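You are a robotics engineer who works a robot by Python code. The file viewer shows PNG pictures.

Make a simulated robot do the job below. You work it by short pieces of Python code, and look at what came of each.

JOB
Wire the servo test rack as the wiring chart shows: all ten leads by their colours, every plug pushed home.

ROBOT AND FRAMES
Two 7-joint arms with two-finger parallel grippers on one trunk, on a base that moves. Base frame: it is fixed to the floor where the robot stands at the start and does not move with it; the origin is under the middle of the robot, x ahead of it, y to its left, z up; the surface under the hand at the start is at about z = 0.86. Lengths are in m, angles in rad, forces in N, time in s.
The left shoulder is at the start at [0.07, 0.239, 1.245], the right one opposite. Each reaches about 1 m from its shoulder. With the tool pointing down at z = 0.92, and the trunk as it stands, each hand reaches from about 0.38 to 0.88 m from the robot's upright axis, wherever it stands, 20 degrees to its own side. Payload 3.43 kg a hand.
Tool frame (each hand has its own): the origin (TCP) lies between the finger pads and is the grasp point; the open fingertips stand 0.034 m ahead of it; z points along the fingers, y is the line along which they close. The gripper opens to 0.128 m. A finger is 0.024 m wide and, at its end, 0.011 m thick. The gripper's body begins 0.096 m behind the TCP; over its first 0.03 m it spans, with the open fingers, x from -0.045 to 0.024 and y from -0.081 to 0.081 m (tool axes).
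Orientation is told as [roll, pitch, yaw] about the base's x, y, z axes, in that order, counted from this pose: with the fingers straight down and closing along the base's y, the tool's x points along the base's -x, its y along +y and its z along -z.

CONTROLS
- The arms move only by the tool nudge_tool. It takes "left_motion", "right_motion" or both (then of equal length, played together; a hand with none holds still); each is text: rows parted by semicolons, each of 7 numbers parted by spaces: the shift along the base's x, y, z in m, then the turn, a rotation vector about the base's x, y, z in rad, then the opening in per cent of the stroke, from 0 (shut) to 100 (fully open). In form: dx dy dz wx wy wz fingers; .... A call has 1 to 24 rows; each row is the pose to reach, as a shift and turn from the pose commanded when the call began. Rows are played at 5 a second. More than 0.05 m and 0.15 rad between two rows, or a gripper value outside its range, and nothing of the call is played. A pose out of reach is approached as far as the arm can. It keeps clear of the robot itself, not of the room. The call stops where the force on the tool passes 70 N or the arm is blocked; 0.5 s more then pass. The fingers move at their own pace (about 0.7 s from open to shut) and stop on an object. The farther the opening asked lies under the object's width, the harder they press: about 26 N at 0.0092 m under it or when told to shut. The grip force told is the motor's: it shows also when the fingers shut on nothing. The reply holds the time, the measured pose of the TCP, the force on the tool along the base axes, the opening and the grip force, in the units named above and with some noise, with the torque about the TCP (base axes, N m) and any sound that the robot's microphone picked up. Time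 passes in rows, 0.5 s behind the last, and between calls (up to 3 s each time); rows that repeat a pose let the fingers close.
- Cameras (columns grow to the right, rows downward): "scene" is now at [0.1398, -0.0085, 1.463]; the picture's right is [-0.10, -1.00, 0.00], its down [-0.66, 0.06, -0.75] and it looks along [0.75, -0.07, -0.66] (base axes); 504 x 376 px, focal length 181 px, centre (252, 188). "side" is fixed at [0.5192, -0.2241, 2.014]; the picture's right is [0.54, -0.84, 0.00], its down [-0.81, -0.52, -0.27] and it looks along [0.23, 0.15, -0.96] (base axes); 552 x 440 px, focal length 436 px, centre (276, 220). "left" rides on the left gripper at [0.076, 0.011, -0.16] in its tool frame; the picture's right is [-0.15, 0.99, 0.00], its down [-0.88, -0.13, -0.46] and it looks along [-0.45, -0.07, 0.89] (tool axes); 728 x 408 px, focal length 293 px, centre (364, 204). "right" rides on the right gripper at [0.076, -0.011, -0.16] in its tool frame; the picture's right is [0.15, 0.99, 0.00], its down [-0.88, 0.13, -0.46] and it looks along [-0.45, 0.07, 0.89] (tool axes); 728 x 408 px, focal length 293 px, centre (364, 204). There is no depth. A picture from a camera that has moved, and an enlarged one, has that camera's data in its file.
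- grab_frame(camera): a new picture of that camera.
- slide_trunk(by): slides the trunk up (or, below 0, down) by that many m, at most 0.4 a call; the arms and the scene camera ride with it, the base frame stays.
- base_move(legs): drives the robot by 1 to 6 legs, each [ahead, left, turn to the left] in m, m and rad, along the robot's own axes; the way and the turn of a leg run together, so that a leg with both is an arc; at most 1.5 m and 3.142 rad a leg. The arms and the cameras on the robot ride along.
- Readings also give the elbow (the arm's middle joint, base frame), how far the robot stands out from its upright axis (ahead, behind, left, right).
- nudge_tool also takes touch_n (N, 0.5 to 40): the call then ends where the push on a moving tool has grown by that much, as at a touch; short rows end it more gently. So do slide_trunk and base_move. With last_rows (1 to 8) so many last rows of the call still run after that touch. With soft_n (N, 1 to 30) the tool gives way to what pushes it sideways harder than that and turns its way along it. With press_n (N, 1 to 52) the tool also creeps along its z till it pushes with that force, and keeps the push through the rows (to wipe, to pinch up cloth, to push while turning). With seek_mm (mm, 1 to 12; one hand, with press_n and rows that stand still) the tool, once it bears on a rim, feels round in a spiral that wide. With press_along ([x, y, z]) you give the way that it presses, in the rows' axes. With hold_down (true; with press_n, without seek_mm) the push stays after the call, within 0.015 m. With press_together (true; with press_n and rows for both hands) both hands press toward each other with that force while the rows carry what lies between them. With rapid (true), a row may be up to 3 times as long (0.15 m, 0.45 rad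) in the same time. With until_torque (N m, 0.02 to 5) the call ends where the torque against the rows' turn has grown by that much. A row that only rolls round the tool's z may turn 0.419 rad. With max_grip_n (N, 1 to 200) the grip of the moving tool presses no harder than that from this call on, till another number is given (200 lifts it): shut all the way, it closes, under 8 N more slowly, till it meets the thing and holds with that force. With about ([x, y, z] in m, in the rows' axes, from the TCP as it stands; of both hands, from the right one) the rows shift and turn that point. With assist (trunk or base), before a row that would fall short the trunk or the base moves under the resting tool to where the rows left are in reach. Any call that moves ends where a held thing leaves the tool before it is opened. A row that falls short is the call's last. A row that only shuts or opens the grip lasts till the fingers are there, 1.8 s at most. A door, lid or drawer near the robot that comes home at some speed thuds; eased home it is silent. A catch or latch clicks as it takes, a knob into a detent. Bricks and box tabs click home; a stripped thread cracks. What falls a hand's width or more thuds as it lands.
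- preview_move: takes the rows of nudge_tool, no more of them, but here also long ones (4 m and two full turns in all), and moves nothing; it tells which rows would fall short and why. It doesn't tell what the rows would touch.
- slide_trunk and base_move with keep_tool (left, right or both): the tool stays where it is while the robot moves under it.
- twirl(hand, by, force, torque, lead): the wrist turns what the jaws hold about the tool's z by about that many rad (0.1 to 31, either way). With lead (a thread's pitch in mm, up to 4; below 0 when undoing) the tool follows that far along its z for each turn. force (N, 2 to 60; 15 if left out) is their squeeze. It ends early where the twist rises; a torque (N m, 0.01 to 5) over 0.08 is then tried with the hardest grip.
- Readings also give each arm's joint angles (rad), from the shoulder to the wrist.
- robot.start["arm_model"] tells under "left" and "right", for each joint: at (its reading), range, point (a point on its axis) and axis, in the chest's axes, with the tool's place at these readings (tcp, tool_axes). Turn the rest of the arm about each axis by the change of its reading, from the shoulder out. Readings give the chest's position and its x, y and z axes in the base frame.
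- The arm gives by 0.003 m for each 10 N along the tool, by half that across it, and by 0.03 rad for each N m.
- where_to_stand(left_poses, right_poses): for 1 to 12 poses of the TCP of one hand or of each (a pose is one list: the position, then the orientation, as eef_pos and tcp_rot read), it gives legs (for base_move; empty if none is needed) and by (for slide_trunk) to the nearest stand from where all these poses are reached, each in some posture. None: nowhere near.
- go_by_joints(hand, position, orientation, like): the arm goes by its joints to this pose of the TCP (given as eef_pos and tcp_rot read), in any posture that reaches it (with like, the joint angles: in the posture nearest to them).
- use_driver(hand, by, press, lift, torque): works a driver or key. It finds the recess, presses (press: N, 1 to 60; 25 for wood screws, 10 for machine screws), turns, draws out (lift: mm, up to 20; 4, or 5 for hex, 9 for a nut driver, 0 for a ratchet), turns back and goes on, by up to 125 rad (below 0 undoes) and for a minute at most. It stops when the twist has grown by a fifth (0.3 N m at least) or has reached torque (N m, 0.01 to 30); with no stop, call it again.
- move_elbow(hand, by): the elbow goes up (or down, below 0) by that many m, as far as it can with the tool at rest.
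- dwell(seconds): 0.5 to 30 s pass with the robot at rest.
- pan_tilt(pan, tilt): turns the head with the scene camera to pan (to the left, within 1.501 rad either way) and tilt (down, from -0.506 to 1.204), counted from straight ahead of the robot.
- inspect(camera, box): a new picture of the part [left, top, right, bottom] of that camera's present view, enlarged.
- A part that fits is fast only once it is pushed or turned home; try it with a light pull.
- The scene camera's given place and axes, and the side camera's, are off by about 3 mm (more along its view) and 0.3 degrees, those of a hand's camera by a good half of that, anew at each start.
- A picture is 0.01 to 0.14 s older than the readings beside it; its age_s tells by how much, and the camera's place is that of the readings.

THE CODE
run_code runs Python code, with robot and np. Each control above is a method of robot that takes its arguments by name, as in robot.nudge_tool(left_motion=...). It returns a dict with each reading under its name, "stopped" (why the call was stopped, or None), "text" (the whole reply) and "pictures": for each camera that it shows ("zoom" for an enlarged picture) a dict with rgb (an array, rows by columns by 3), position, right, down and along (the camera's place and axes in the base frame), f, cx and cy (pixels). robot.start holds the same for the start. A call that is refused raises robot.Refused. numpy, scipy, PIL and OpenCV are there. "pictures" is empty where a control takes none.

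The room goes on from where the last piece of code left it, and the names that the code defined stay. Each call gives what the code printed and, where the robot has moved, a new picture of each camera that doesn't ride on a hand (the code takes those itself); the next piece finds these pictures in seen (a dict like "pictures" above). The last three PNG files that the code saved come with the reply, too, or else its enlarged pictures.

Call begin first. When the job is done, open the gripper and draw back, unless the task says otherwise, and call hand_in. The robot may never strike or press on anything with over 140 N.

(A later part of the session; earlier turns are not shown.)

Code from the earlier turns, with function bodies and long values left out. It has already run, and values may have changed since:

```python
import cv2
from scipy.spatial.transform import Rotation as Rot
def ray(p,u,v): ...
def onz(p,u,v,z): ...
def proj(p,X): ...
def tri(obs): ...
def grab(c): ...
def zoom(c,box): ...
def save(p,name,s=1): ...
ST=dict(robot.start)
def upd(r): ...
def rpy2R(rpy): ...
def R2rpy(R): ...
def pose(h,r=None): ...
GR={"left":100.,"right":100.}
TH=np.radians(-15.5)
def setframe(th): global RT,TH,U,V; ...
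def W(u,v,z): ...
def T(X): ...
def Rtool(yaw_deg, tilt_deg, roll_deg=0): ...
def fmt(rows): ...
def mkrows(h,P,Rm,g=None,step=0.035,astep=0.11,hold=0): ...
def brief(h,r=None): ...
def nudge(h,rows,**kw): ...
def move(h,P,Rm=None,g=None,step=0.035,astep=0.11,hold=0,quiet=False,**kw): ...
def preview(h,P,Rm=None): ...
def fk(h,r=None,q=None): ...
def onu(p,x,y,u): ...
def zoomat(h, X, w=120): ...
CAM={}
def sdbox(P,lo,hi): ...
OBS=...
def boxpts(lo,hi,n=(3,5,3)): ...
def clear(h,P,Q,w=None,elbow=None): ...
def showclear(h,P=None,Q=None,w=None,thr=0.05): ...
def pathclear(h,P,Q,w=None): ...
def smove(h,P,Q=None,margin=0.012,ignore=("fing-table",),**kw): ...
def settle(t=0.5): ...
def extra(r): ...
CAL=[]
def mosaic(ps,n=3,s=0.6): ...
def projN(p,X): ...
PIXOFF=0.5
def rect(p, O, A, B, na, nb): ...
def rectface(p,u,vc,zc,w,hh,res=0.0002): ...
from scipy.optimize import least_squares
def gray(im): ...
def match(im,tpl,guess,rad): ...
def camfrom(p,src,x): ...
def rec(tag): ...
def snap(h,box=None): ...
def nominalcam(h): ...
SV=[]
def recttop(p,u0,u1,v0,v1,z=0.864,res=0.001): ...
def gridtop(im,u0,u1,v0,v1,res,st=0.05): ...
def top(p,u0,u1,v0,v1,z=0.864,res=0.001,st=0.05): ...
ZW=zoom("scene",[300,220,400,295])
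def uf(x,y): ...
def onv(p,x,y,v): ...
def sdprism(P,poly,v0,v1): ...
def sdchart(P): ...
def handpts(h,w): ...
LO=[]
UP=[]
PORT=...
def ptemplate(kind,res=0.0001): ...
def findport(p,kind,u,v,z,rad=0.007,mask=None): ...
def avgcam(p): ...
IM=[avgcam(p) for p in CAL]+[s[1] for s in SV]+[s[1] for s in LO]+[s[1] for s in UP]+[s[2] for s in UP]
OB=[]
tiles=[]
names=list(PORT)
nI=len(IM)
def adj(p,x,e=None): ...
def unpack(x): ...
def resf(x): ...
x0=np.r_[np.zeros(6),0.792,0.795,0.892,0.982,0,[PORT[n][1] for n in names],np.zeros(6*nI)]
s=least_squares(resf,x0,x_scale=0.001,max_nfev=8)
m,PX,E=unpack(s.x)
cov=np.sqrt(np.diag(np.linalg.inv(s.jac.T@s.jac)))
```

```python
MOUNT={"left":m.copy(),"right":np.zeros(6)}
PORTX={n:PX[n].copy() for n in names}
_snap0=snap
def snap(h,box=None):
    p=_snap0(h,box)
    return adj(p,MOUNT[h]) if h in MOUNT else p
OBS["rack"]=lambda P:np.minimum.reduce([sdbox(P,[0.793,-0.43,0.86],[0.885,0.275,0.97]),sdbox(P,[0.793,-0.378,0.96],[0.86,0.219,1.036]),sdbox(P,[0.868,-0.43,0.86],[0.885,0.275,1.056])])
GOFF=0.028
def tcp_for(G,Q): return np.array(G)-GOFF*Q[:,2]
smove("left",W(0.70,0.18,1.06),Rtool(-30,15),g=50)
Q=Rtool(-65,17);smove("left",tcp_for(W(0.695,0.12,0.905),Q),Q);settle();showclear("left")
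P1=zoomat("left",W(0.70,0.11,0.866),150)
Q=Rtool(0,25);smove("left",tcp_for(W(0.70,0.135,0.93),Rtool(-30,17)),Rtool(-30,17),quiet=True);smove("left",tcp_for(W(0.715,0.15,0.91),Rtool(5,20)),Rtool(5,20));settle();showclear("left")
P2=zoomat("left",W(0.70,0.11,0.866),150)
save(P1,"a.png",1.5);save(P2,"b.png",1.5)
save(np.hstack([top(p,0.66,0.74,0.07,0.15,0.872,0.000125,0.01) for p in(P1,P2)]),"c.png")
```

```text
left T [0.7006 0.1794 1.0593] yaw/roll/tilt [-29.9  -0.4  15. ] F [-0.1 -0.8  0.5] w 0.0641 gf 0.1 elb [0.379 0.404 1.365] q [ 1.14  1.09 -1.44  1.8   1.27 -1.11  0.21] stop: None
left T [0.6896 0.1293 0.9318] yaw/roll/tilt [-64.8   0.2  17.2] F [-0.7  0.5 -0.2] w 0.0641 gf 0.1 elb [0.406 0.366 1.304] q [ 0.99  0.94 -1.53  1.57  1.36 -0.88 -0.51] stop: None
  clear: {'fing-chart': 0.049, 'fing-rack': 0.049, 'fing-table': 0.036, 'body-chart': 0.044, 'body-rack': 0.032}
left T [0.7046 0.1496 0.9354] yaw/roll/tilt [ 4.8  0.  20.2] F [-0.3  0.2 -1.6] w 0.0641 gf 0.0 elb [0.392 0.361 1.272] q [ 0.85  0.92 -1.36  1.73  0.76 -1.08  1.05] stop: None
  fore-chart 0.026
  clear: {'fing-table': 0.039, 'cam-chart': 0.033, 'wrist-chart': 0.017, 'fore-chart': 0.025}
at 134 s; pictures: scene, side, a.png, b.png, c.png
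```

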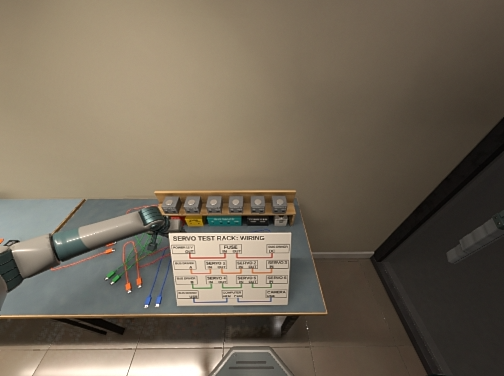

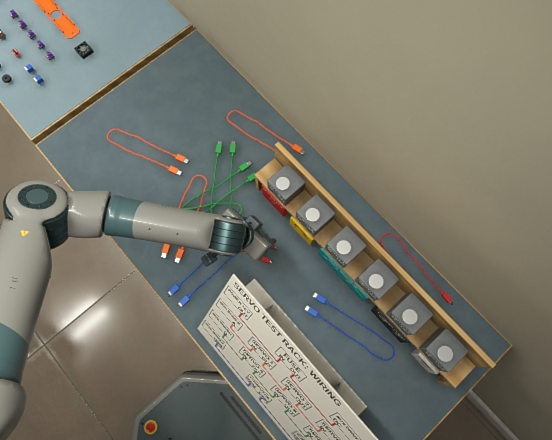

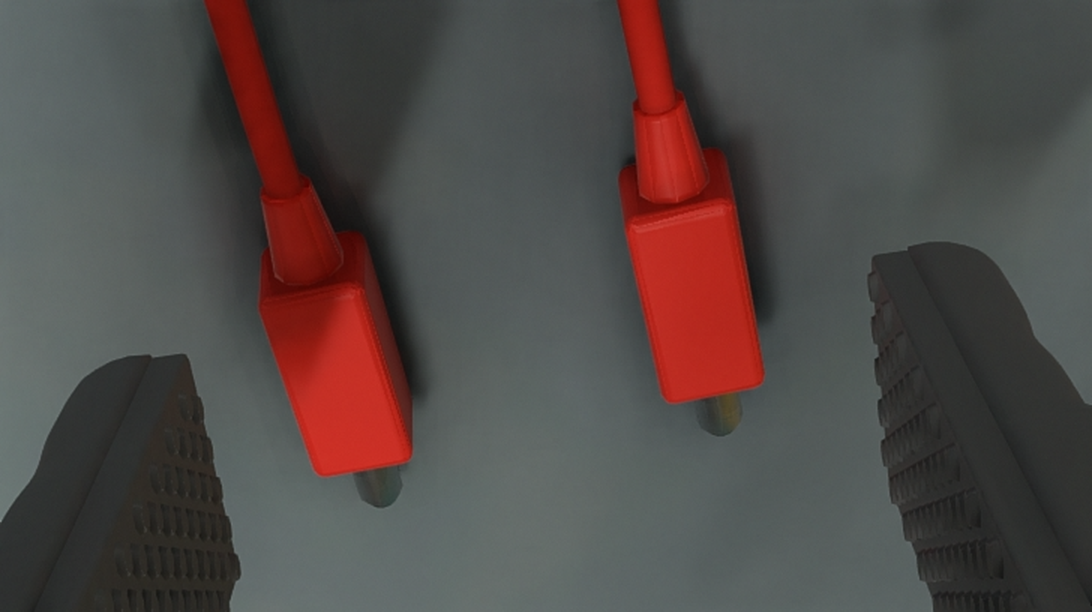

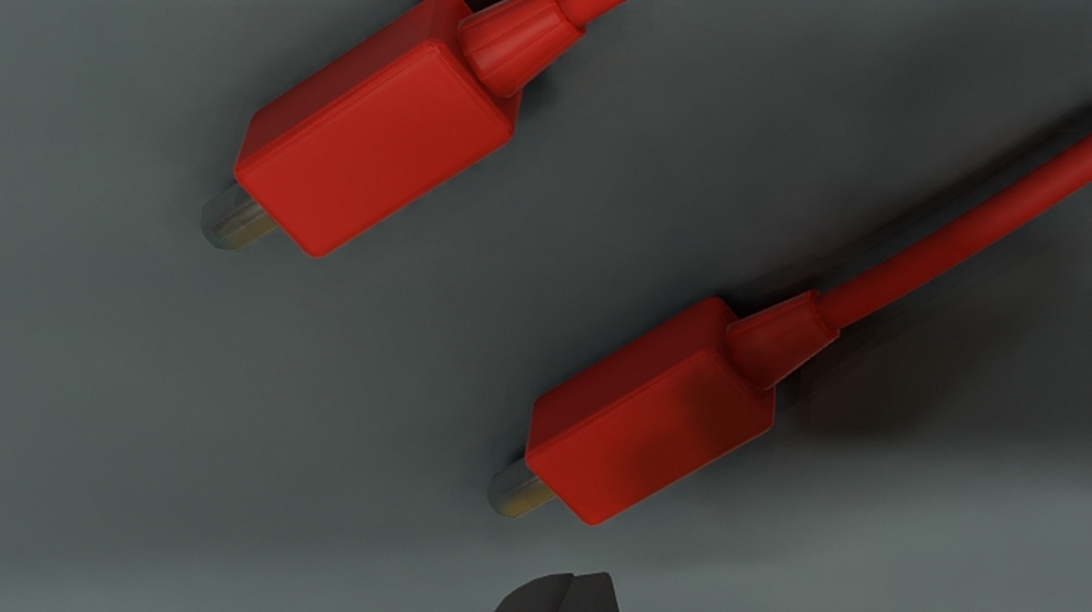

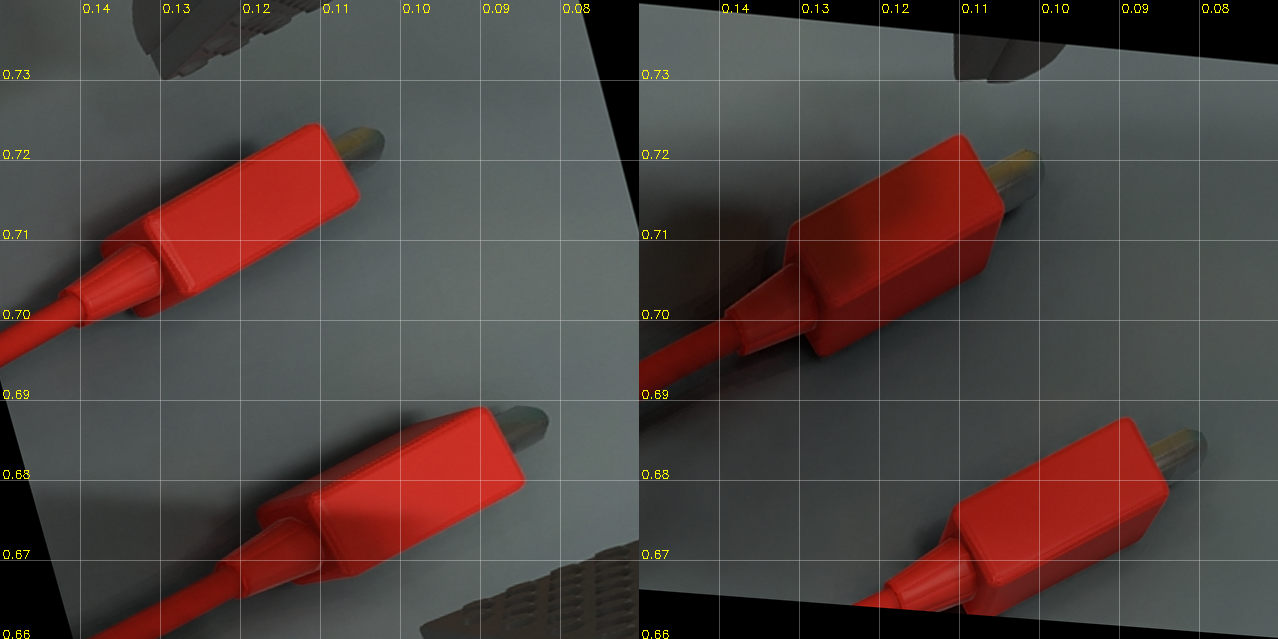

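```python
from scipy import ndimage as ndi
from scipy.spatial import ConvexHull
DIM={"red":dict(L=.025,W=.011,H=.011,tl=.010,tw=.0055,th=.0055,kind="dc"),
     "orange":dict(L=.026,W=.016,H=.012,tl=.012,tw=.012,th=.008,kind="sv"),
     "blue":dict(L=.026,W=.016,H=.008,tl=.012,tw=.012,th=.0045,kind="usb")}
DIM["green"]=DIM["orange"]
def cmask(rgb,col):
    f=cv2.GaussianBlur(rgb.astype(np.float32),(0,0),0.8)+6;r,g,b=f[...,0],f[...,1],f[...,2]
    if col=="red": return ((r-g)/(r+g)>0.27)&((g-b)/(r-b+1e-3)<0.2)
    if col=="orange": return ((r-b)/(r+b)>0.33)&((g-b)/(r-b+1e-3)>0.17)&((g-b)/(r-b+1e-3)<0.62)&((r-g)/(r+g)>0.15)
    if col=="green": return ((g-r)/(g+r)>0.19)&((g-b)/(g+b)>0.11)
    if col=="blue": return ((b-r)/(b+r)>0.24)&((b-g)/(b+g)>0.14)
def sdf(mk): return (ndi.distance_transform_edt(~mk)-ndi.distance_transform_edt(mk)+np.where(mk,0.5,-0.5)).astype(np.float32)
_sph=np.array([[np.cos(a)*np.cos(b),np.sin(a)*np.cos(b),np.sin(b)] for a in np.linspace(0,np.pi/2,4) for b in np.linspace(0,np.pi/2,4)])
_sg=np.array([[a,b,c] for a in(1,-1) for b in(1,-1) for c in(1,-1)])
def bodypts(d,r=0.001): return (_sg[:,None,:]*((np.array([d["L"],d["W"],d["H"]])/2-r)+r*_sph)[None]).reshape(-1,3)
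_an=np.linspace(0,2*np.pi,24,endpoint=False)
def conepts(d,ext=0):
    r0=d.get("r0",.0036);r1=d.get("r1",.0025)
    return np.vstack([np.c_[np.full(24,-d["L"]/2),r0*np.cos(_an),r0*np.sin(_an)],np.c_[np.full(24,-d["L"]/2-.010-ext),r1*np.cos(_an),r1*np.sin(_an)]])
def tippts(d):
    x0=d["L"]/2;x1=x0+d["tl"];ch=d.get("ch",.0015);ci=d.get("ci",.001)
    if d["kind"]=="dc": ring=lambda x,i:np.c_[np.full(24,x),(d["tw"]/2-i)*np.cos(_an),(d["tw"]/2-i)*np.sin(_an)]
    else: ring=lambda x,i:np.array([[x,a*(d["tw"]/2-i),b*(d["th"]/2-i)] for a in(1,-1) for b in(1,-1)])
    return np.vstack([ring(x0,0),ring(x1-ch,0),ring(x1,ci)])
def hull2(p,c,Rp,pts):
    xy=projN(p,c+pts@Rp.T);hv=ConvexHull(xy).vertices;return xy[hv],hv
def fingermask(p,w,grow=0.001):
    H,Wd=p["rgb"].shape[:2];mk=np.zeros((H,Wd),np.uint8)
    if "tool" not in p: return mk>0
    P,Q=p["tool"];h=p["hand"]
    # fingers are fixed to the camera
    Rc=np.stack([p["right"],p["down"],p["along"]],1)@Rot.from_rotvec(-MOUNT[h][3:]).as_matrix();Qc=Rc@CAM[h]["R"].T;Pc=p["position"]-Rc@MOUNT[h][:3]-Qc@CAM[h]["t"]
    for k in(1,-1):
        pts=np.vstack([boxpts([-.012-grow,k*(w/2-grow),0.034+grow],[.012+grow,k*(w/2+.012+grow),-0.09],(2,2,2)),boxpts([-.013,k*w/2,0.0],[.013,k*(w/2+.022),-0.09],(2,2,2))])
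        xy=projN(p,Pc+pts@Qc.T);cv2.fillConvexPoly(mk,np.round(xy[ConvexHull(xy).vertices]).astype(np.int32),1)
    return mk>0
def contour(p,c,Rp,d,occ,step=3):
    out=[];B=bodypts(d);C=conepts(d)
    hb,ib=hull2(p,c,Rp,B);hc,ic=hull2(p,c,Rp,conepts(d,0.01));hc0,ic0=hull2(p,c,Rp,C)
    H,Wd=occ.shape
    for which,(hx,ii,other) in enumerate([(hb,ib,hc),(hc0,ic0,hb)]):
        for k in range(len(hx)):
            a,b=hx[k],hx[(k+1)%len(hx)];n=np.linalg.norm(b-a)
            if which==1 and (ii[k]<24)==(ii[(k+1)%len(hx)]<24): continue
            for t in (np.arange(0.5,n/step)*step/n if n>step/2 else []):
                q=a+(b-a)*t
                if not(2<q[0]<Wd-2 and 2<q[1]<H-2) or occ[int(q[1]),int(q[0])]: continue
                if cv2.pointPolygonTest(other.astype(np.float32),(float(q[0]),float(q[1])),True)>-4: continue
                out.append((which,ii[k],ii[(k+1)%len(hx)],t))
    return np.array(out)
def cpoints(ct,d):
    A=np.vstack([bodypts(d),conepts(d)]);off=np.where(ct[:,0]>0,128,0)
    return A[off+ct[:,1].astype(int)]*(1-ct[:,3:])+A[off+ct[:,2].astype(int)]*ct[:,3:]
def silfit(views,col,model,x0,prior=None,iters=5):
    # views: (picture, finger width); model(x,k)->(centre,R,dims)
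    S=[sdf(cmask(p["rgb"],col)) for p,w in views];OC=[fingermask(p,w) if w else np.zeros(p["rgb"].shape[:2],bool) for p,w in views];x=np.array(x0,float)
    for it in range(iters):
        CT=[contour(p,*model(x,k),OC[k]) for k,(p,w) in enumerate(views)]
        def f(x):
            o=[]
            for k,(p,w) in enumerate(views):
                c,Rp,d=model(x,k);xy=projN(p,c+cpoints(CT[k],d)@Rp.T)-PIXOFF
                e=ndi.map_coordinates(S[k],[xy[:,1],xy[:,0]],order=1,mode="nearest")
                sc=max(1.0,8/2**it);o.append(np.sign(e)*sc*np.sqrt(np.log1p((e/sc)**2)))
            return np.r_[np.concatenate(o),prior(x) if prior else []]
        s=least_squares(f,x,x_scale=0.001,diff_step=None,jac=lambda x:np.stack([(f(x+dx)-f(x-dx))/1e-4 for dx in np.eye(len(x))*5e-5],1),max_nfev=15);x=s.x
    n=sum(len(c) for c in CT);return x,float(np.mean(abs(s.fun[:n])<1.0))
def overlay(p,c,Rp,d,s=1.5,port=None):
    im=cv2.resize(p["rgb"],None,fx=s,fy=s,interpolation=cv2.INTER_CUBIC)
    for pts,colr in((bodypts(d),(255,255,0)),(conepts(d),(255,255,0)),(tippts(d),(0,255,255))):
        hx,_=hull2(p,c,Rp,pts);cv2.polylines(im,[np.round((hx*s-0.5)*8).astype(np.int32)],True,colr,1,cv2.LINE_AA,3)
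    return im
def Rz(a): return Rot.from_euler("z",a).as_matrix()
def mdl(x,k):
    d=dict(DIM["red"],L=x[4],W=x[5],H=x[5],r0=x[9],r1=x[10]);return W(*x[:3])+(k-0.5)*W(*x[6:9]),RT@Rz(x[3]),d
x,q=silfit([(P1,0.064),(P2,0.064)],"red",mdl,[0.7135,0.119,0.8655,np.radians(-62),.025,.011,0,0,0,.0036,.0025],prior=lambda x:x[6:9]/0.001)
print(x,np.degrees(x[3]),q)
save(overlay(P1,*mdl(x,0)),"a.png");save(overlay(P2,*mdl(x,1)),"b.png")
```

```text
[ 0.7142  0.1177  0.8653 -1.0686  0.0256  0.0118 -0.     -0.0005 -0.0014  0.0044  0.003 ] -61.223477003238955 0.9186746987951807
at 134 s; pictures: a.png, b.png
```

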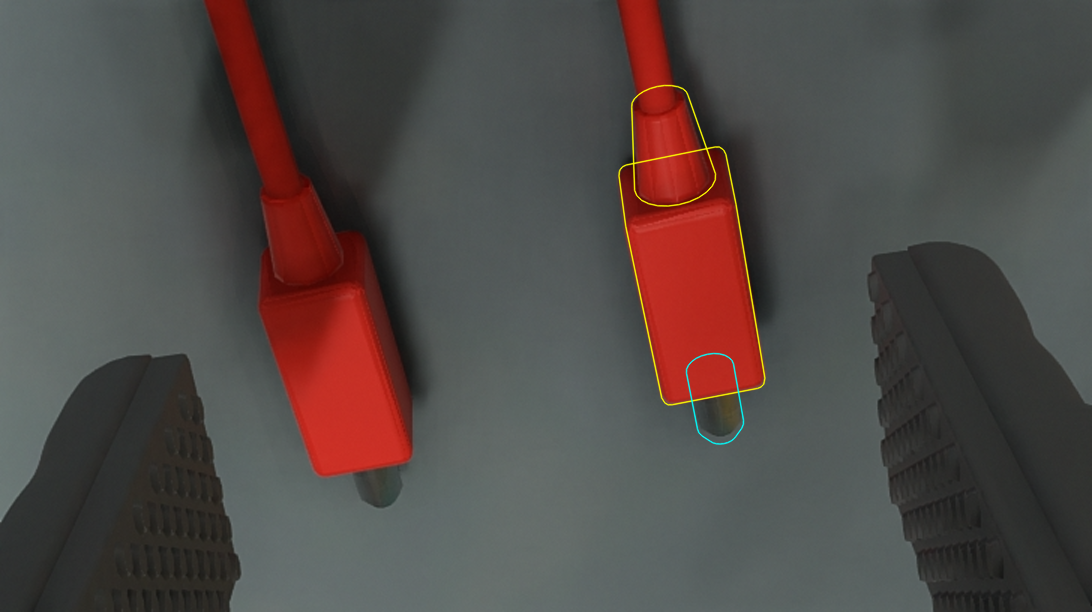

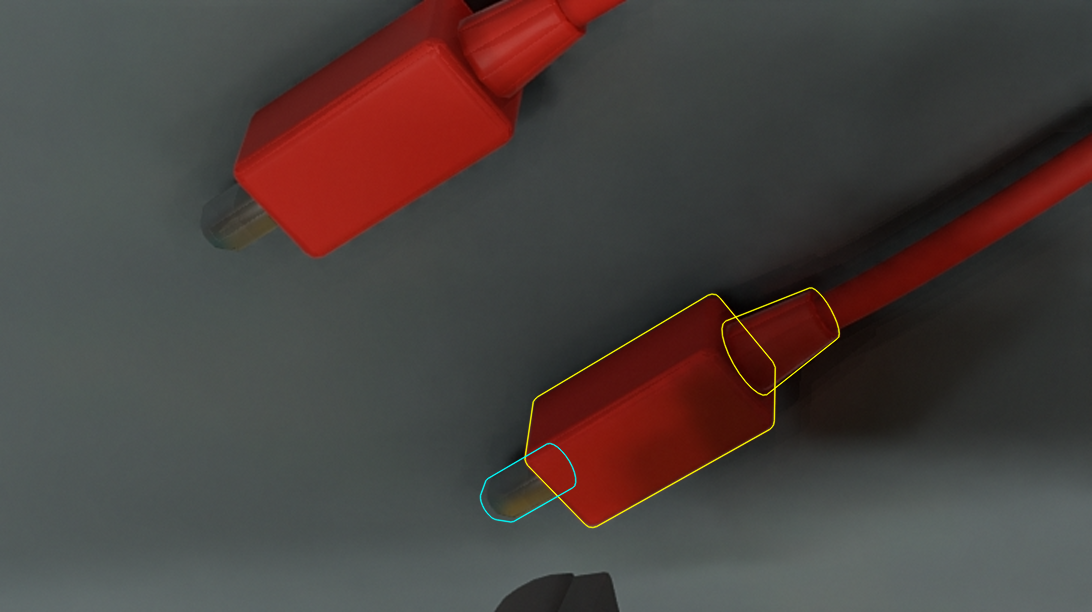

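```python
_cm0=cmask
def cmask(rgb,col):
    mk=_cm0(rgb,col);f=cv2.GaussianBlur(rgb.astype(np.float32),(0,0),0.6);r,g,b=f[...,0],f[...,1],f[...,2]
    c={"red":r-g,"orange":r-b,"green":g-r,"blue":b-r}[col]
    bg=np.median(c[~mk]) if (~mk).any() else 0
    c=c-np.clip(bg,-12,12)*0.5
    mx=cv2.dilate(np.where(mk,c,0).astype(np.float32),np.ones((7,7),np.uint8))
    core=cv2.erode(mk.astype(np.uint8),np.ones((7,7),np.uint8))>0
    return mk&((c>0.45*mx)|core)
x,q=silfit([(P1,0.064),(P2,0.064)],"red",mdl,x,prior=lambda x:x[6:9]/0.001);print(x,np.degrees(x[3]),q)
def shoulder(h): return fk(h)[0][1]
def swivel_frame(S,Wc):
    a=Wc-S;D=np.linalg.norm(a);a=a/D;up=np.array([0,0,1.])-a[2]*a;up/=np.linalg.norm(up);return a,up,np.cross(up,a),D
def predict_elbow(h,P,Q):
    S=shoulder(h);p0,Q0=pose(h);E0=np.array(ST[h+"_elbow"]);W0=p0-0.236*Q0[:,2]
    l1=np.linalg.norm(E0-S);l2=np.linalg.norm(E0-W0)
    a,up,sd,D=swivel_frame(S,W0);ph=np.arctan2((E0-S)@sd,(E0-S)@up)
    a,up,sd,D=swivel_frame(S,P-0.236*Q[:,2]);D=min(D,l1+l2-1e-4);xx=(l1*l1-l2*l2+D*D)/(2*D);rr=np.sqrt(max(l1*l1-xx*xx,0))
    return S+xx*a+rr*(np.cos(ph)*up+np.sin(ph)*sd),np.degrees(ph)
def clear(h,P,Q,w=None,elbow=None):
    w=ST[h+"_gripper_width"] if w is None else w
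    parts={k:((P+pts@Q.T)@RT,rad) for k,(pts,rad) in handpts(h,w).items()}
    if elbow is None: elbow=predict_elbow(h,P,Q)[0]
    elbow=np.array(elbow);wc=P-0.236*Q[:,2];t=np.linspace(0,1,15)[:,None]
    parts["fore"]=((wc+t*(elbow-wc))@RT,0.05);parts["upper"]=((elbow+t*(shoulder(h)-elbow))@RT,0.068)
    out={}
    for k,(pts,rad) in parts.items():
        for o,f in OBS.items(): out[k+"-"+o]=f(pts).min()-rad
        out[k+"-table"]=pts[:,2].min()-0.86-rad
    return out
def swiv(h="left"): return round(predict_elbow(h,*pose(h))[1],1)
print("swivel",swiv())
smove("left",W(0.70,0.22,1.0),Rtool(0,17),g=0)
r=upd(robot.move_elbow(hand="left",by=0.12));extra(r);brief("left");print("swivel",swiv())
Q=Rtool(0,17);smove("left",tcp_for(W(0.75,0.19,0.885),Q),Q,g=0);settle();print("swivel",swiv())
r=nudge("left",[[0,0,-0.002*k,0,0,0,0] for k in range(1,16)],touch_n=3);brief("left");r=settle();brief("left")
print("G z at touch",pose("left")[0][2]+GOFF*pose("left")[1][2,2])
nudge("left",[[0,0,0.02,0,0,0,0]]);settle();brief("left")
```

```text
[ 0.7138  0.118   0.8661 -1.0671  0.0255  0.0117 -0.0005 -0.0006 -0.0009  0.004   0.0027] -61.14185212362899 0.9880952380952381
swivel 89.4
left T [0.6997 0.2195 1.0016] yaw/roll/tilt [-0.  -0.2 17.1] F [ 0.2 -0.7 -0.4] w 0.0003 gf 20.6 elb [0.364 0.402 1.328] q [ 0.95  1.08 -1.35  1.75  1.01 -1.07  0.77] stop: None
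left T [0.6993 0.2199 1.0014] yaw/roll/tilt [ 0.1 -0.2 17.1] F [-0.6  0.3 -0.7] w 0.0003 gf 20.8 elb [0.426 0.382 1.448] q [ 1.63  0.99 -2.32  1.76  1.12 -0.69  1.04] stop: None
swivel 56.9
left T [0.7433 0.1904 0.9117] yaw/roll/tilt [-0.   0.3 16.7] F [-0.2  0.4 -0.4] w 0.0003 gf 20.3 elb [0.47  0.333 1.371] q [ 1.36  0.82 -2.15  1.48  1.1  -0.64  1.02] stop: None
swivel 58.4
  | stopped in row 11 (left hand): the force on the tool changed by as much as was asked; the commanded pose now lies on the row's line, as far along as the tool got
left T [0.7432 0.1898 0.897 ] yaw/roll/tilt [-0.   0.3 16.8] F [-0.1 -0.2 -0.6] w 0.0003 gf 20.5 elb [0.473 0.328 1.36 ] q [ 1.32  0.81 -2.14  1.45  1.09 -0.62  1.02] stop: stopped in row 11 (left hand): the force on the tool changed by as much as was asked; the commanded pose now lies on the row's line, as far along as the tool got
left T [0.7433 0.1896 0.8971] yaw/roll/tilt [-0.   0.3 16.8] F [-0.8  0.7  0.1] w 0.0003 gf 20.0 elb [0.473 0.328 1.36 ] q [ 1.32  0.81 -2.14  1.45  1.09 -0.62  1.02] stop: None
G z at touch 0.8703018950689182
left T [0.7421 0.1914 0.9166] yaw/roll/tilt [-0.   0.4 16.9] F [ 0.6 -0.3  0.3] w 0.0003 gf 20.1 elb [0.47  0.336 1.372] q [ 1.36  0.83 -2.14  1.5   1.1  -0.65  1.01] stop: None
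at 144 s; pictures: scene, side
```

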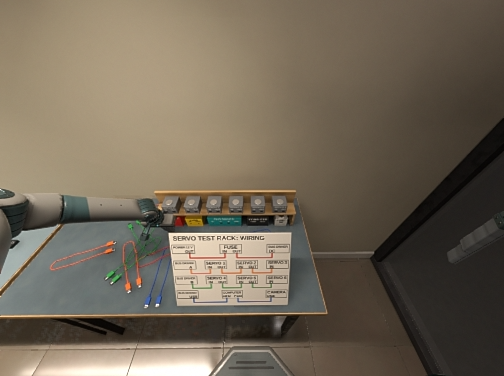

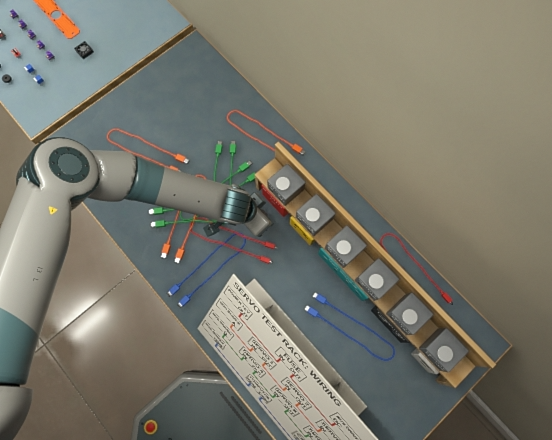

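```python
smove("left",W(0.73,0.20,0.99),Rtool(0,10),g=40)
smove("left",W(0.69,0.20,0.99),Rtool(90,14))
smove("left",W(0.69,-0.08,0.95),Rtool(90,14));settle();showclear("left");print(swiv())
P1=zoomat("left",W(0.70,-0.075,0.864),140);save(P1,"a.png",1.5)
save(top(P1,0.66,0.74,-0.115,-0.035,0.868,0.000125,0.01),"b.png")
```

```text
left T [0.7308 0.1991 0.9891] yaw/roll/tilt [-0.1 -0.2  9.9] F [ 0.8  0.3 -0.1] w 0.0506 gf 0.1 elb [0.456 0.353 1.422] q [ 1.51  0.89 -2.14  1.58  1.36 -0.82  0.81] stop: None
left T [0.6894 0.2    0.9911] yaw/roll/tilt [90.1 -0.2 13.9] F [ 0.6 -0.2 -0.2] w 0.0506 gf 0.0 elb [0.475 0.335 1.4  ] q [ 1.46  0.84 -2.05  1.64  1.27 -1.2   2.51] stop: None
left T [ 0.6904 -0.0792  0.947 ] yaw/roll/tilt [90.1 -0.1 14.2] F [-1.3 -0.3 -0.4] w 0.0506 gf 0.0 elb [0.572 0.139 1.338] q [ 1.33  0.3  -1.98  1.48  1.28 -1.32  2.88] stop: None
  clear: {'body-chart': 0.026, 'body-rack': 0.022, 'wrist-chart': 0.043}
76.6
at 151 s; pictures: scene, side, a.png, b.png
```

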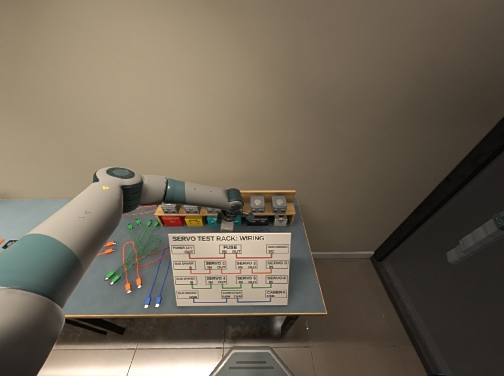

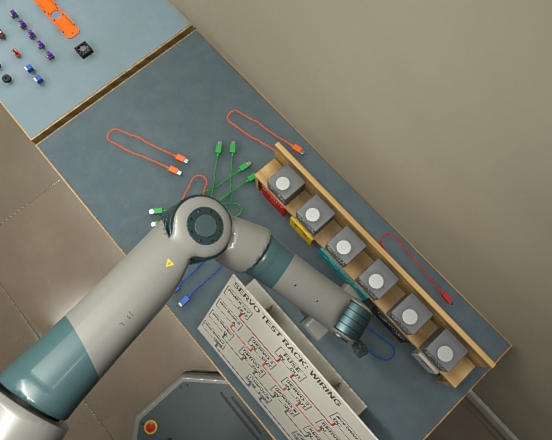

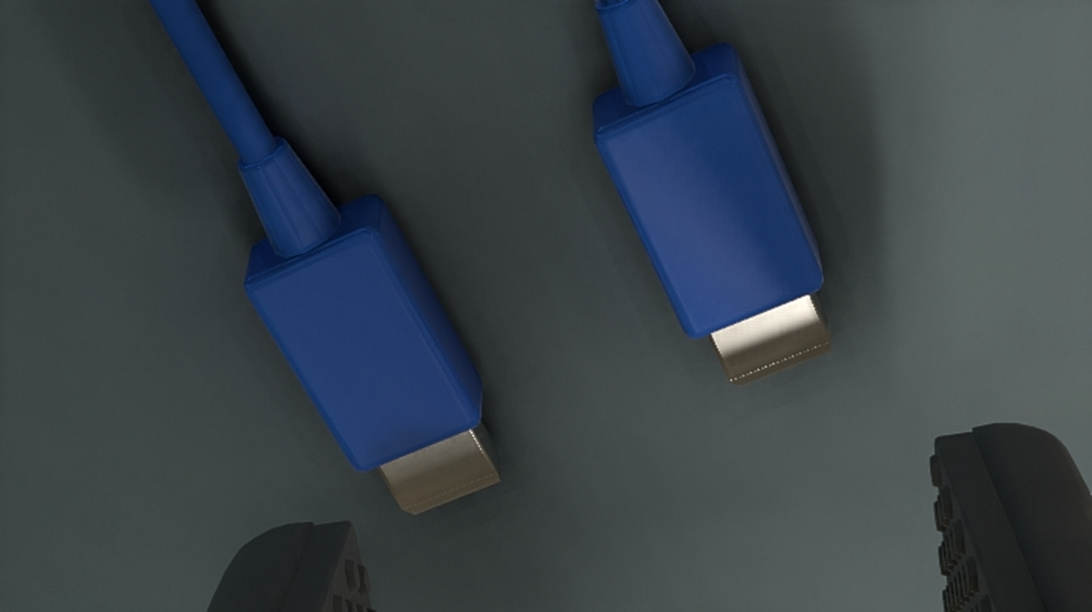

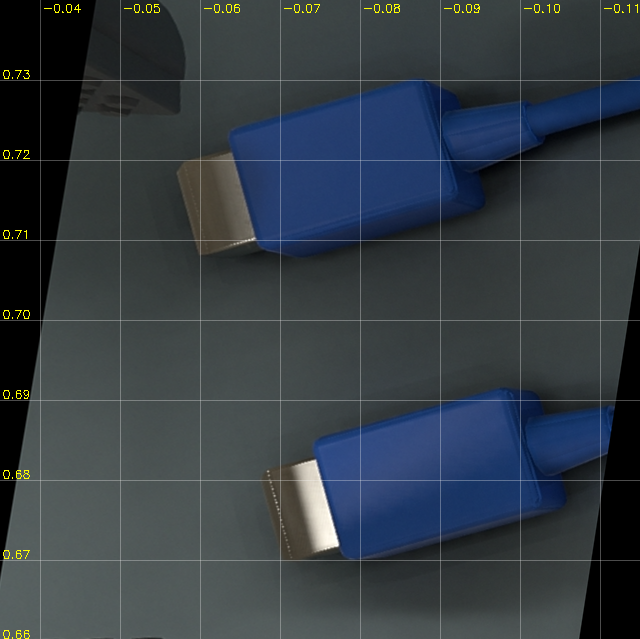

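```python
print("corner",T(onz(ZW,352,189,0)),T(onz(ZW,445,375,0)))
for g0 in ([0.681,-0.088],[0.720,-0.078]):
    def mdl(x,k):
        d=dict(DIM["blue"],L=x[3],W=x[4],H=x[5],r0=x[6],r1=x[7]);return W(x[0],x[1],0.86+x[5]/2),RT@Rz(x[2]),d
    x,q=silfit([(P1,0.05)],"blue",mdl,g0+[np.radians(105),.026,.016,.008,.0036,.0025]);print(x,np.degrees(x[2]),q)
    save(overlay(P1,*mdl(x,0)),"a%d.png"%(g0[0]>0.7))
```

```text
corner [ 1.0353 -1.3273  0.    ] [ 0.7182 -1.3287  0.    ]
[ 0.681  -0.0886  1.829   0.0258  0.0157  0.0091  0.0038  0.0028] 104.79353650191746 0.9740932642487047
[ 0.7194 -0.0783  1.8389  0.0254  0.0157  0.01    0.0039  0.0027] 105.36124745803772 1.0
at 151 s; pictures: a0.png, a1.png
```

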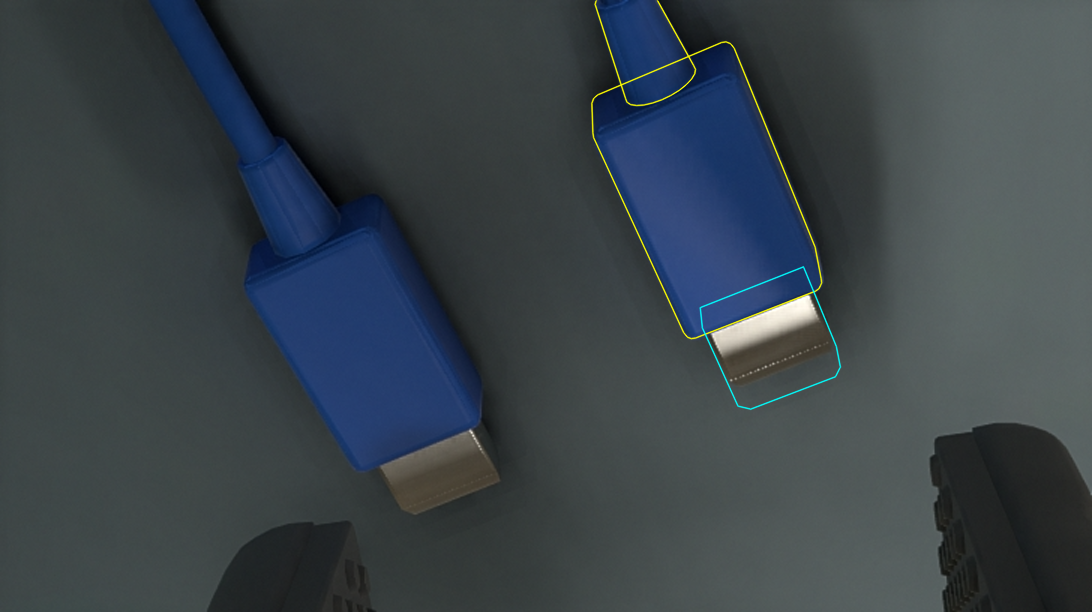

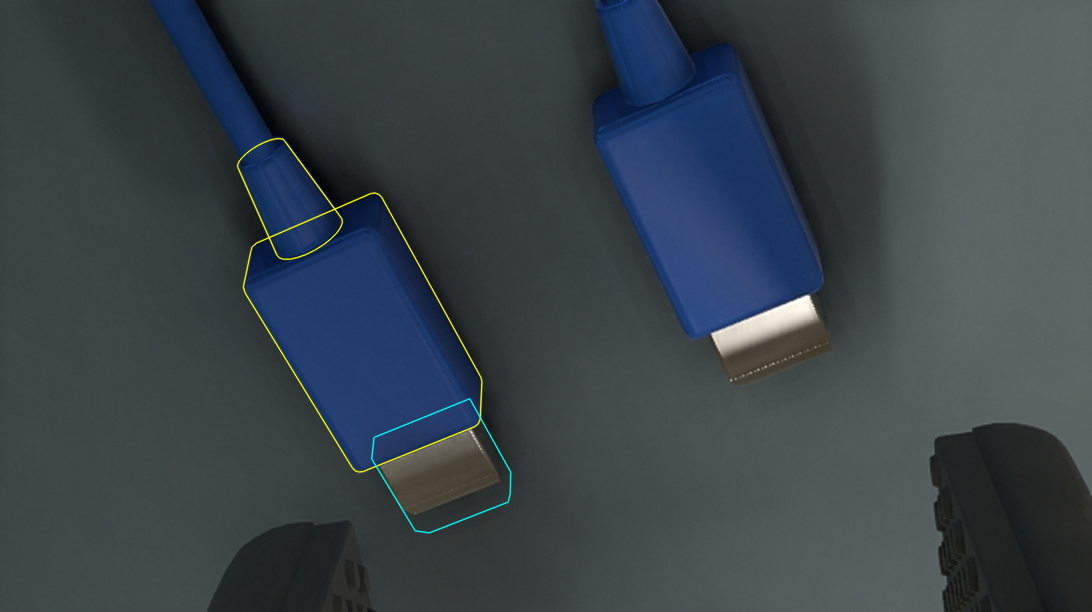

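```python
DIM["red"]=dict(L=.0255,W=.0116,H=.0116,tl=.009,tw=.0055,th=.0055,kind="dc",r0=.004,r1=.0027)
DIM["blue"]=dict(L=.0255,W=.0157,H=.010,tl=.009,tw=.012,th=.0045,kind="usb",r0=.0039,r1=.0027)
def basepos(): 
    b=ST["robot x, y, heading"];return T([b[0],b[1],0])[:2],b[2]-TH
def baseto(u,v,**kw):
    (u0,v0),dh=basepos();d=Rz(-dh)[:2,:2]@np.array([u-u0,v-v0])
    r=upd(robot.base_move(legs=[[float(d[0]),float(d[1]),float(-dh) if abs(dh)>0.02 else 0.0]],**kw));extra(r);print("base",basepos(),r["stopped"]);return r
def elbowup(h="left",target=55):
    for i in range(2):
        if abs(swiv(h))>target+8:
            S=shoulder(h);p0,Q0=pose(h);E=np.array(ST[h+"_elbow"]);a,up,sd,D=swivel_frame(S,p0-0.236*Q0[:,2])
            c=S+((E-S)@a)*a;rr=np.linalg.norm(E-c);t=np.radians(target)*np.sign(swiv(h))
            dz=(c+rr*(np.cos(t)*up+np.sin(t)*sd))[2]-E[2]
            r=upd(robot.move_elbow(hand=h,by=float(dz)));extra(r)
    print("swivel",swiv(h),np.round(ST[h+"_joint angles"],2))
smove("left",W(0.69,-0.08,1.20),Rtool(85,10))
baseto(0.10,-0.38)
smove("left",W(0.69,-0.09,1.20),Rtool(90,10));elbowup()
smove("left",W(0.69,-0.09,1.0),Rtool(90,12));elbowup()
Q=Rtool(104.8,14);smove("left",tcp_for(W(0.682,-0.093,0.895),Q),Q,g=25);settle();showclear("left");print(swiv())
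P1=zoomat("left",W(0.681,-0.088,0.865),122);save(P1,"a.png",1.5)
```

```text
left T [ 0.6912 -0.0802  1.2004] yaw/roll/tilt [85.   0.   9.8] F [-0.2  0.  -0.2] w 0.0506 gf 0.1 elb [0.568 0.189 1.498] q [ 1.7   0.44 -1.8   1.78  1.59 -1.53  2.8 ] stop: None
base (array([ 0.1034, -0.3828]), np.float64(-0.0014739659408789518)) None
left T [ 0.6882 -0.0917  1.1992] yaw/roll/tilt [89.8  0.2  9.6] F [-0.7  0.4  0.1] w 0.0506 gf 0.1 elb [0.492 0.144 1.489] q [ 1.72  0.8  -1.84  1.87  1.54 -1.54  2.63] stop: None
swivel 53.6 [ 2.07  0.63 -2.39  1.87  1.76 -1.15  2.6 ]
left T [ 0.6925 -0.0887  1.0019] yaw/roll/tilt [90.1 -0.1 12.2] F [-0.   0.4 -0.6] w 0.0506 gf 0.0 elb [0.528 0.096 1.418] q [ 1.52  0.66 -2.11  1.69  1.34 -1.2   2.7 ] stop: None
swivel 57.5 [ 1.61  0.6  -2.28  1.69  1.4  -1.08  2.73]
left T [ 0.6839 -0.0985  0.9218] yaw/roll/tilt [104.6  -0.2  13.7] F [0.4 0.5 0.3] w 0.032 gf 0.0 elb [0.534 0.065 1.355] q [ 1.35  0.57 -2.08  1.52  1.31 -1.17  2.92] stop: None
  clear: {'fing-chart': 0.038, 'fing-table': 0.026, 'body-chart': 0.038, 'body-rack': 0.015}
66.3
at 164 s; pictures: scene, side, a.png
```

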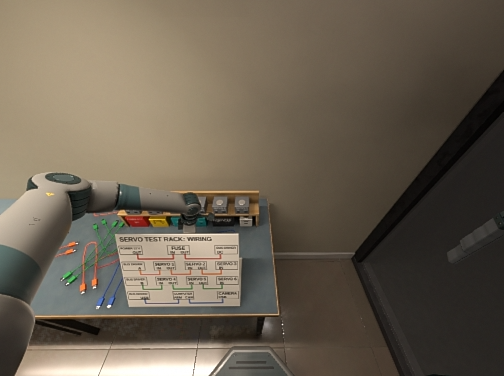

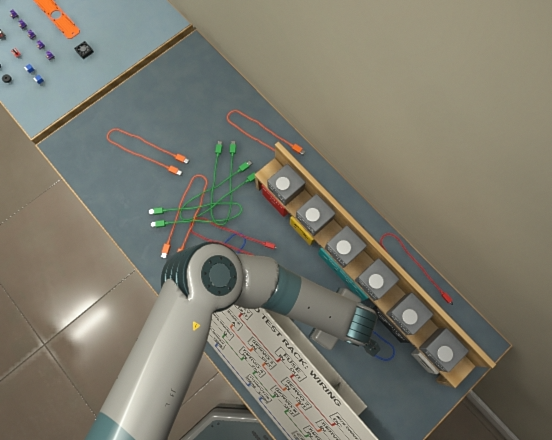

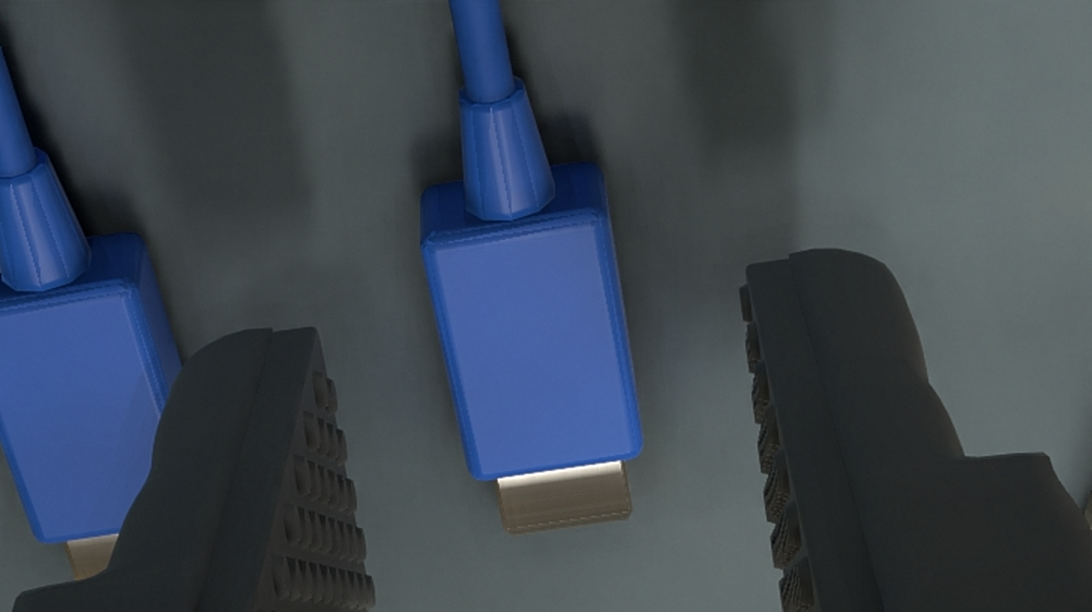

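```python
H_="left"
def toolof(p):
    h=p["hand"];Rc=np.stack([p["right"],p["down"],p["along"]],1)@Rot.from_rotvec(-MOUNT[h][3:]).as_matrix();Qc=Rc@CAM[h]["R"].T
    return p["position"]-Rc@MOUNT[h][:3]-Qc@CAM[h]["t"],Qc
def fit_table(p,col,u,v,hd,w,side=False):
    d=DIM[col]
    def mdl(x,k): return W(x[0],x[1],0.86+(d["W"] if side else d["H"])/2-0.0002),RT@Rz(x[2])@(Rot.from_euler("x",np.pi/2).as_matrix() if side else np.eye(3)),d
    x,q=silfit([(p,w)],col,mdl,[u,v,np.radians(hd)],iters=6)
    print("plug on table u,v,hd",x[:2],round(np.degrees(x[2]),1),"q",round(q,2));return x,q,mdl(x,0)
def relmove(h,d,w=np.zeros(3),g=None,n=None,hold=1,step=0.02,**kw):
    n=n or max(1,int(np.ceil(max(np.linalg.norm(d)/step,np.linalg.norm(w)/0.1))));g=GR[h] if g is None else g
    return nudge(h,[list(np.array(d)*k/n)+list(np.array(w)*k/n)+[g] for k in list(range(1,n+1))+[n]*hold],**kw)
def grasp_pose(u,v,hd,tilt,stip=-0.004,zlow=0.0008):
    Q=Rtool(hd,tilt);a=RT@Rz(np.radians(hd))[:,0]
    tip=W(u,v,0.86+zlow+0.012*np.sin(np.radians(tilt)))+stip*a
    return tip-0.034*Q[:,2],Q
HELD={}
def take(h,p,x,col,tilt,stip=-0.004,dyaw=0):
    Pg,Qg=grasp_pose(x[0],x[1],np.degrees(x[2])+dyaw,tilt,stip);Pc,Qc=toolof(p)
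    d=Pg-Pc;w=Rot.from_matrix(Qg@Qc.T).as_rotvec()
    c=clear(h,Pg,Qg);bad={k:round(float(v),3) for k,v in c.items() if v<0.006 and k!="fing-table"}
    if bad: raise RuntimeError(bad)
    relmove(h,d+[0,0,0.016],w)
    r=nudge(h,[[0,0,-0.0025*k,0,0,0,GR[h]] for k in range(1,9)],touch_n=2.5)
    dz=pose(h)[0][2]-Pg[2];print("touch" if r["stopped"] else "no touch","dz mm",round(dz*1000,1))
    if dz>0.0025: raise RuntimeError("landed high")
    nudge(h,[[0,0,0.0006,0,0,0,GR[h]],[0,0,0.0006,0,0,0,0],[0,0,0.0006,0,0,0,0]]);settle();brief(h)
    HELD.update(col=col,tilt=tilt,c=Qg.T@(W(x[0],x[1],0.86+DIM[col]["H"]/2)-Pg),R=Qg.T@RT@Rz(x[2]+np.radians(dyaw)))
x,q,M=fit_table(P1,"blue",0.681,-0.088,105,0.032)
save(overlay(P1,*M),"a.png")
take("left",P1,x,"blue",15)
def lookheld(h):
    P,Q=pose(h);return zoomat(h,P+Q@HELD["c"]+Q@HELD["R"][:,0]*0.004,122)
P2=lookheld("left");Pc,Qc=toolof(P2)
save(overlay(P2,Pc+Qc@HELD["c"],Qc@HELD["R"],DIM["blue"]),"b.png");print(HELD)
```

```text
plug on table u,v,hd [ 0.6822 -0.0869] 105.1 q 0.99
  | stopped in row 8 (left hand): the force on the tool changed by as much as was asked; the commanded pose now lies on the row's line, as far along as the tool got
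touch dz mm -1.2
left T [ 0.6849 -0.0997  0.8962] yaw/roll/tilt [105.1  -0.1  15. ] F [-0.5  0.1 -0.6] w 0.0149 gf 26.2 elb [0.533 0.055 1.339] q [ 1.3   0.54 -2.08  1.45  1.3  -1.16  2.91] stop: None
{'col': 'blue', 'tilt': 15, 'c': array([-0.0041, -0.    ,  0.034 ]), 'R': array([[-0.9659, -0.    , -0.2588],
       [-0.    ,  1.    ,  0.    ],
       [ 0.2588,  0.    , -0.9659]])}
at 169 s; pictures: scene, side, a.png, b.png
```

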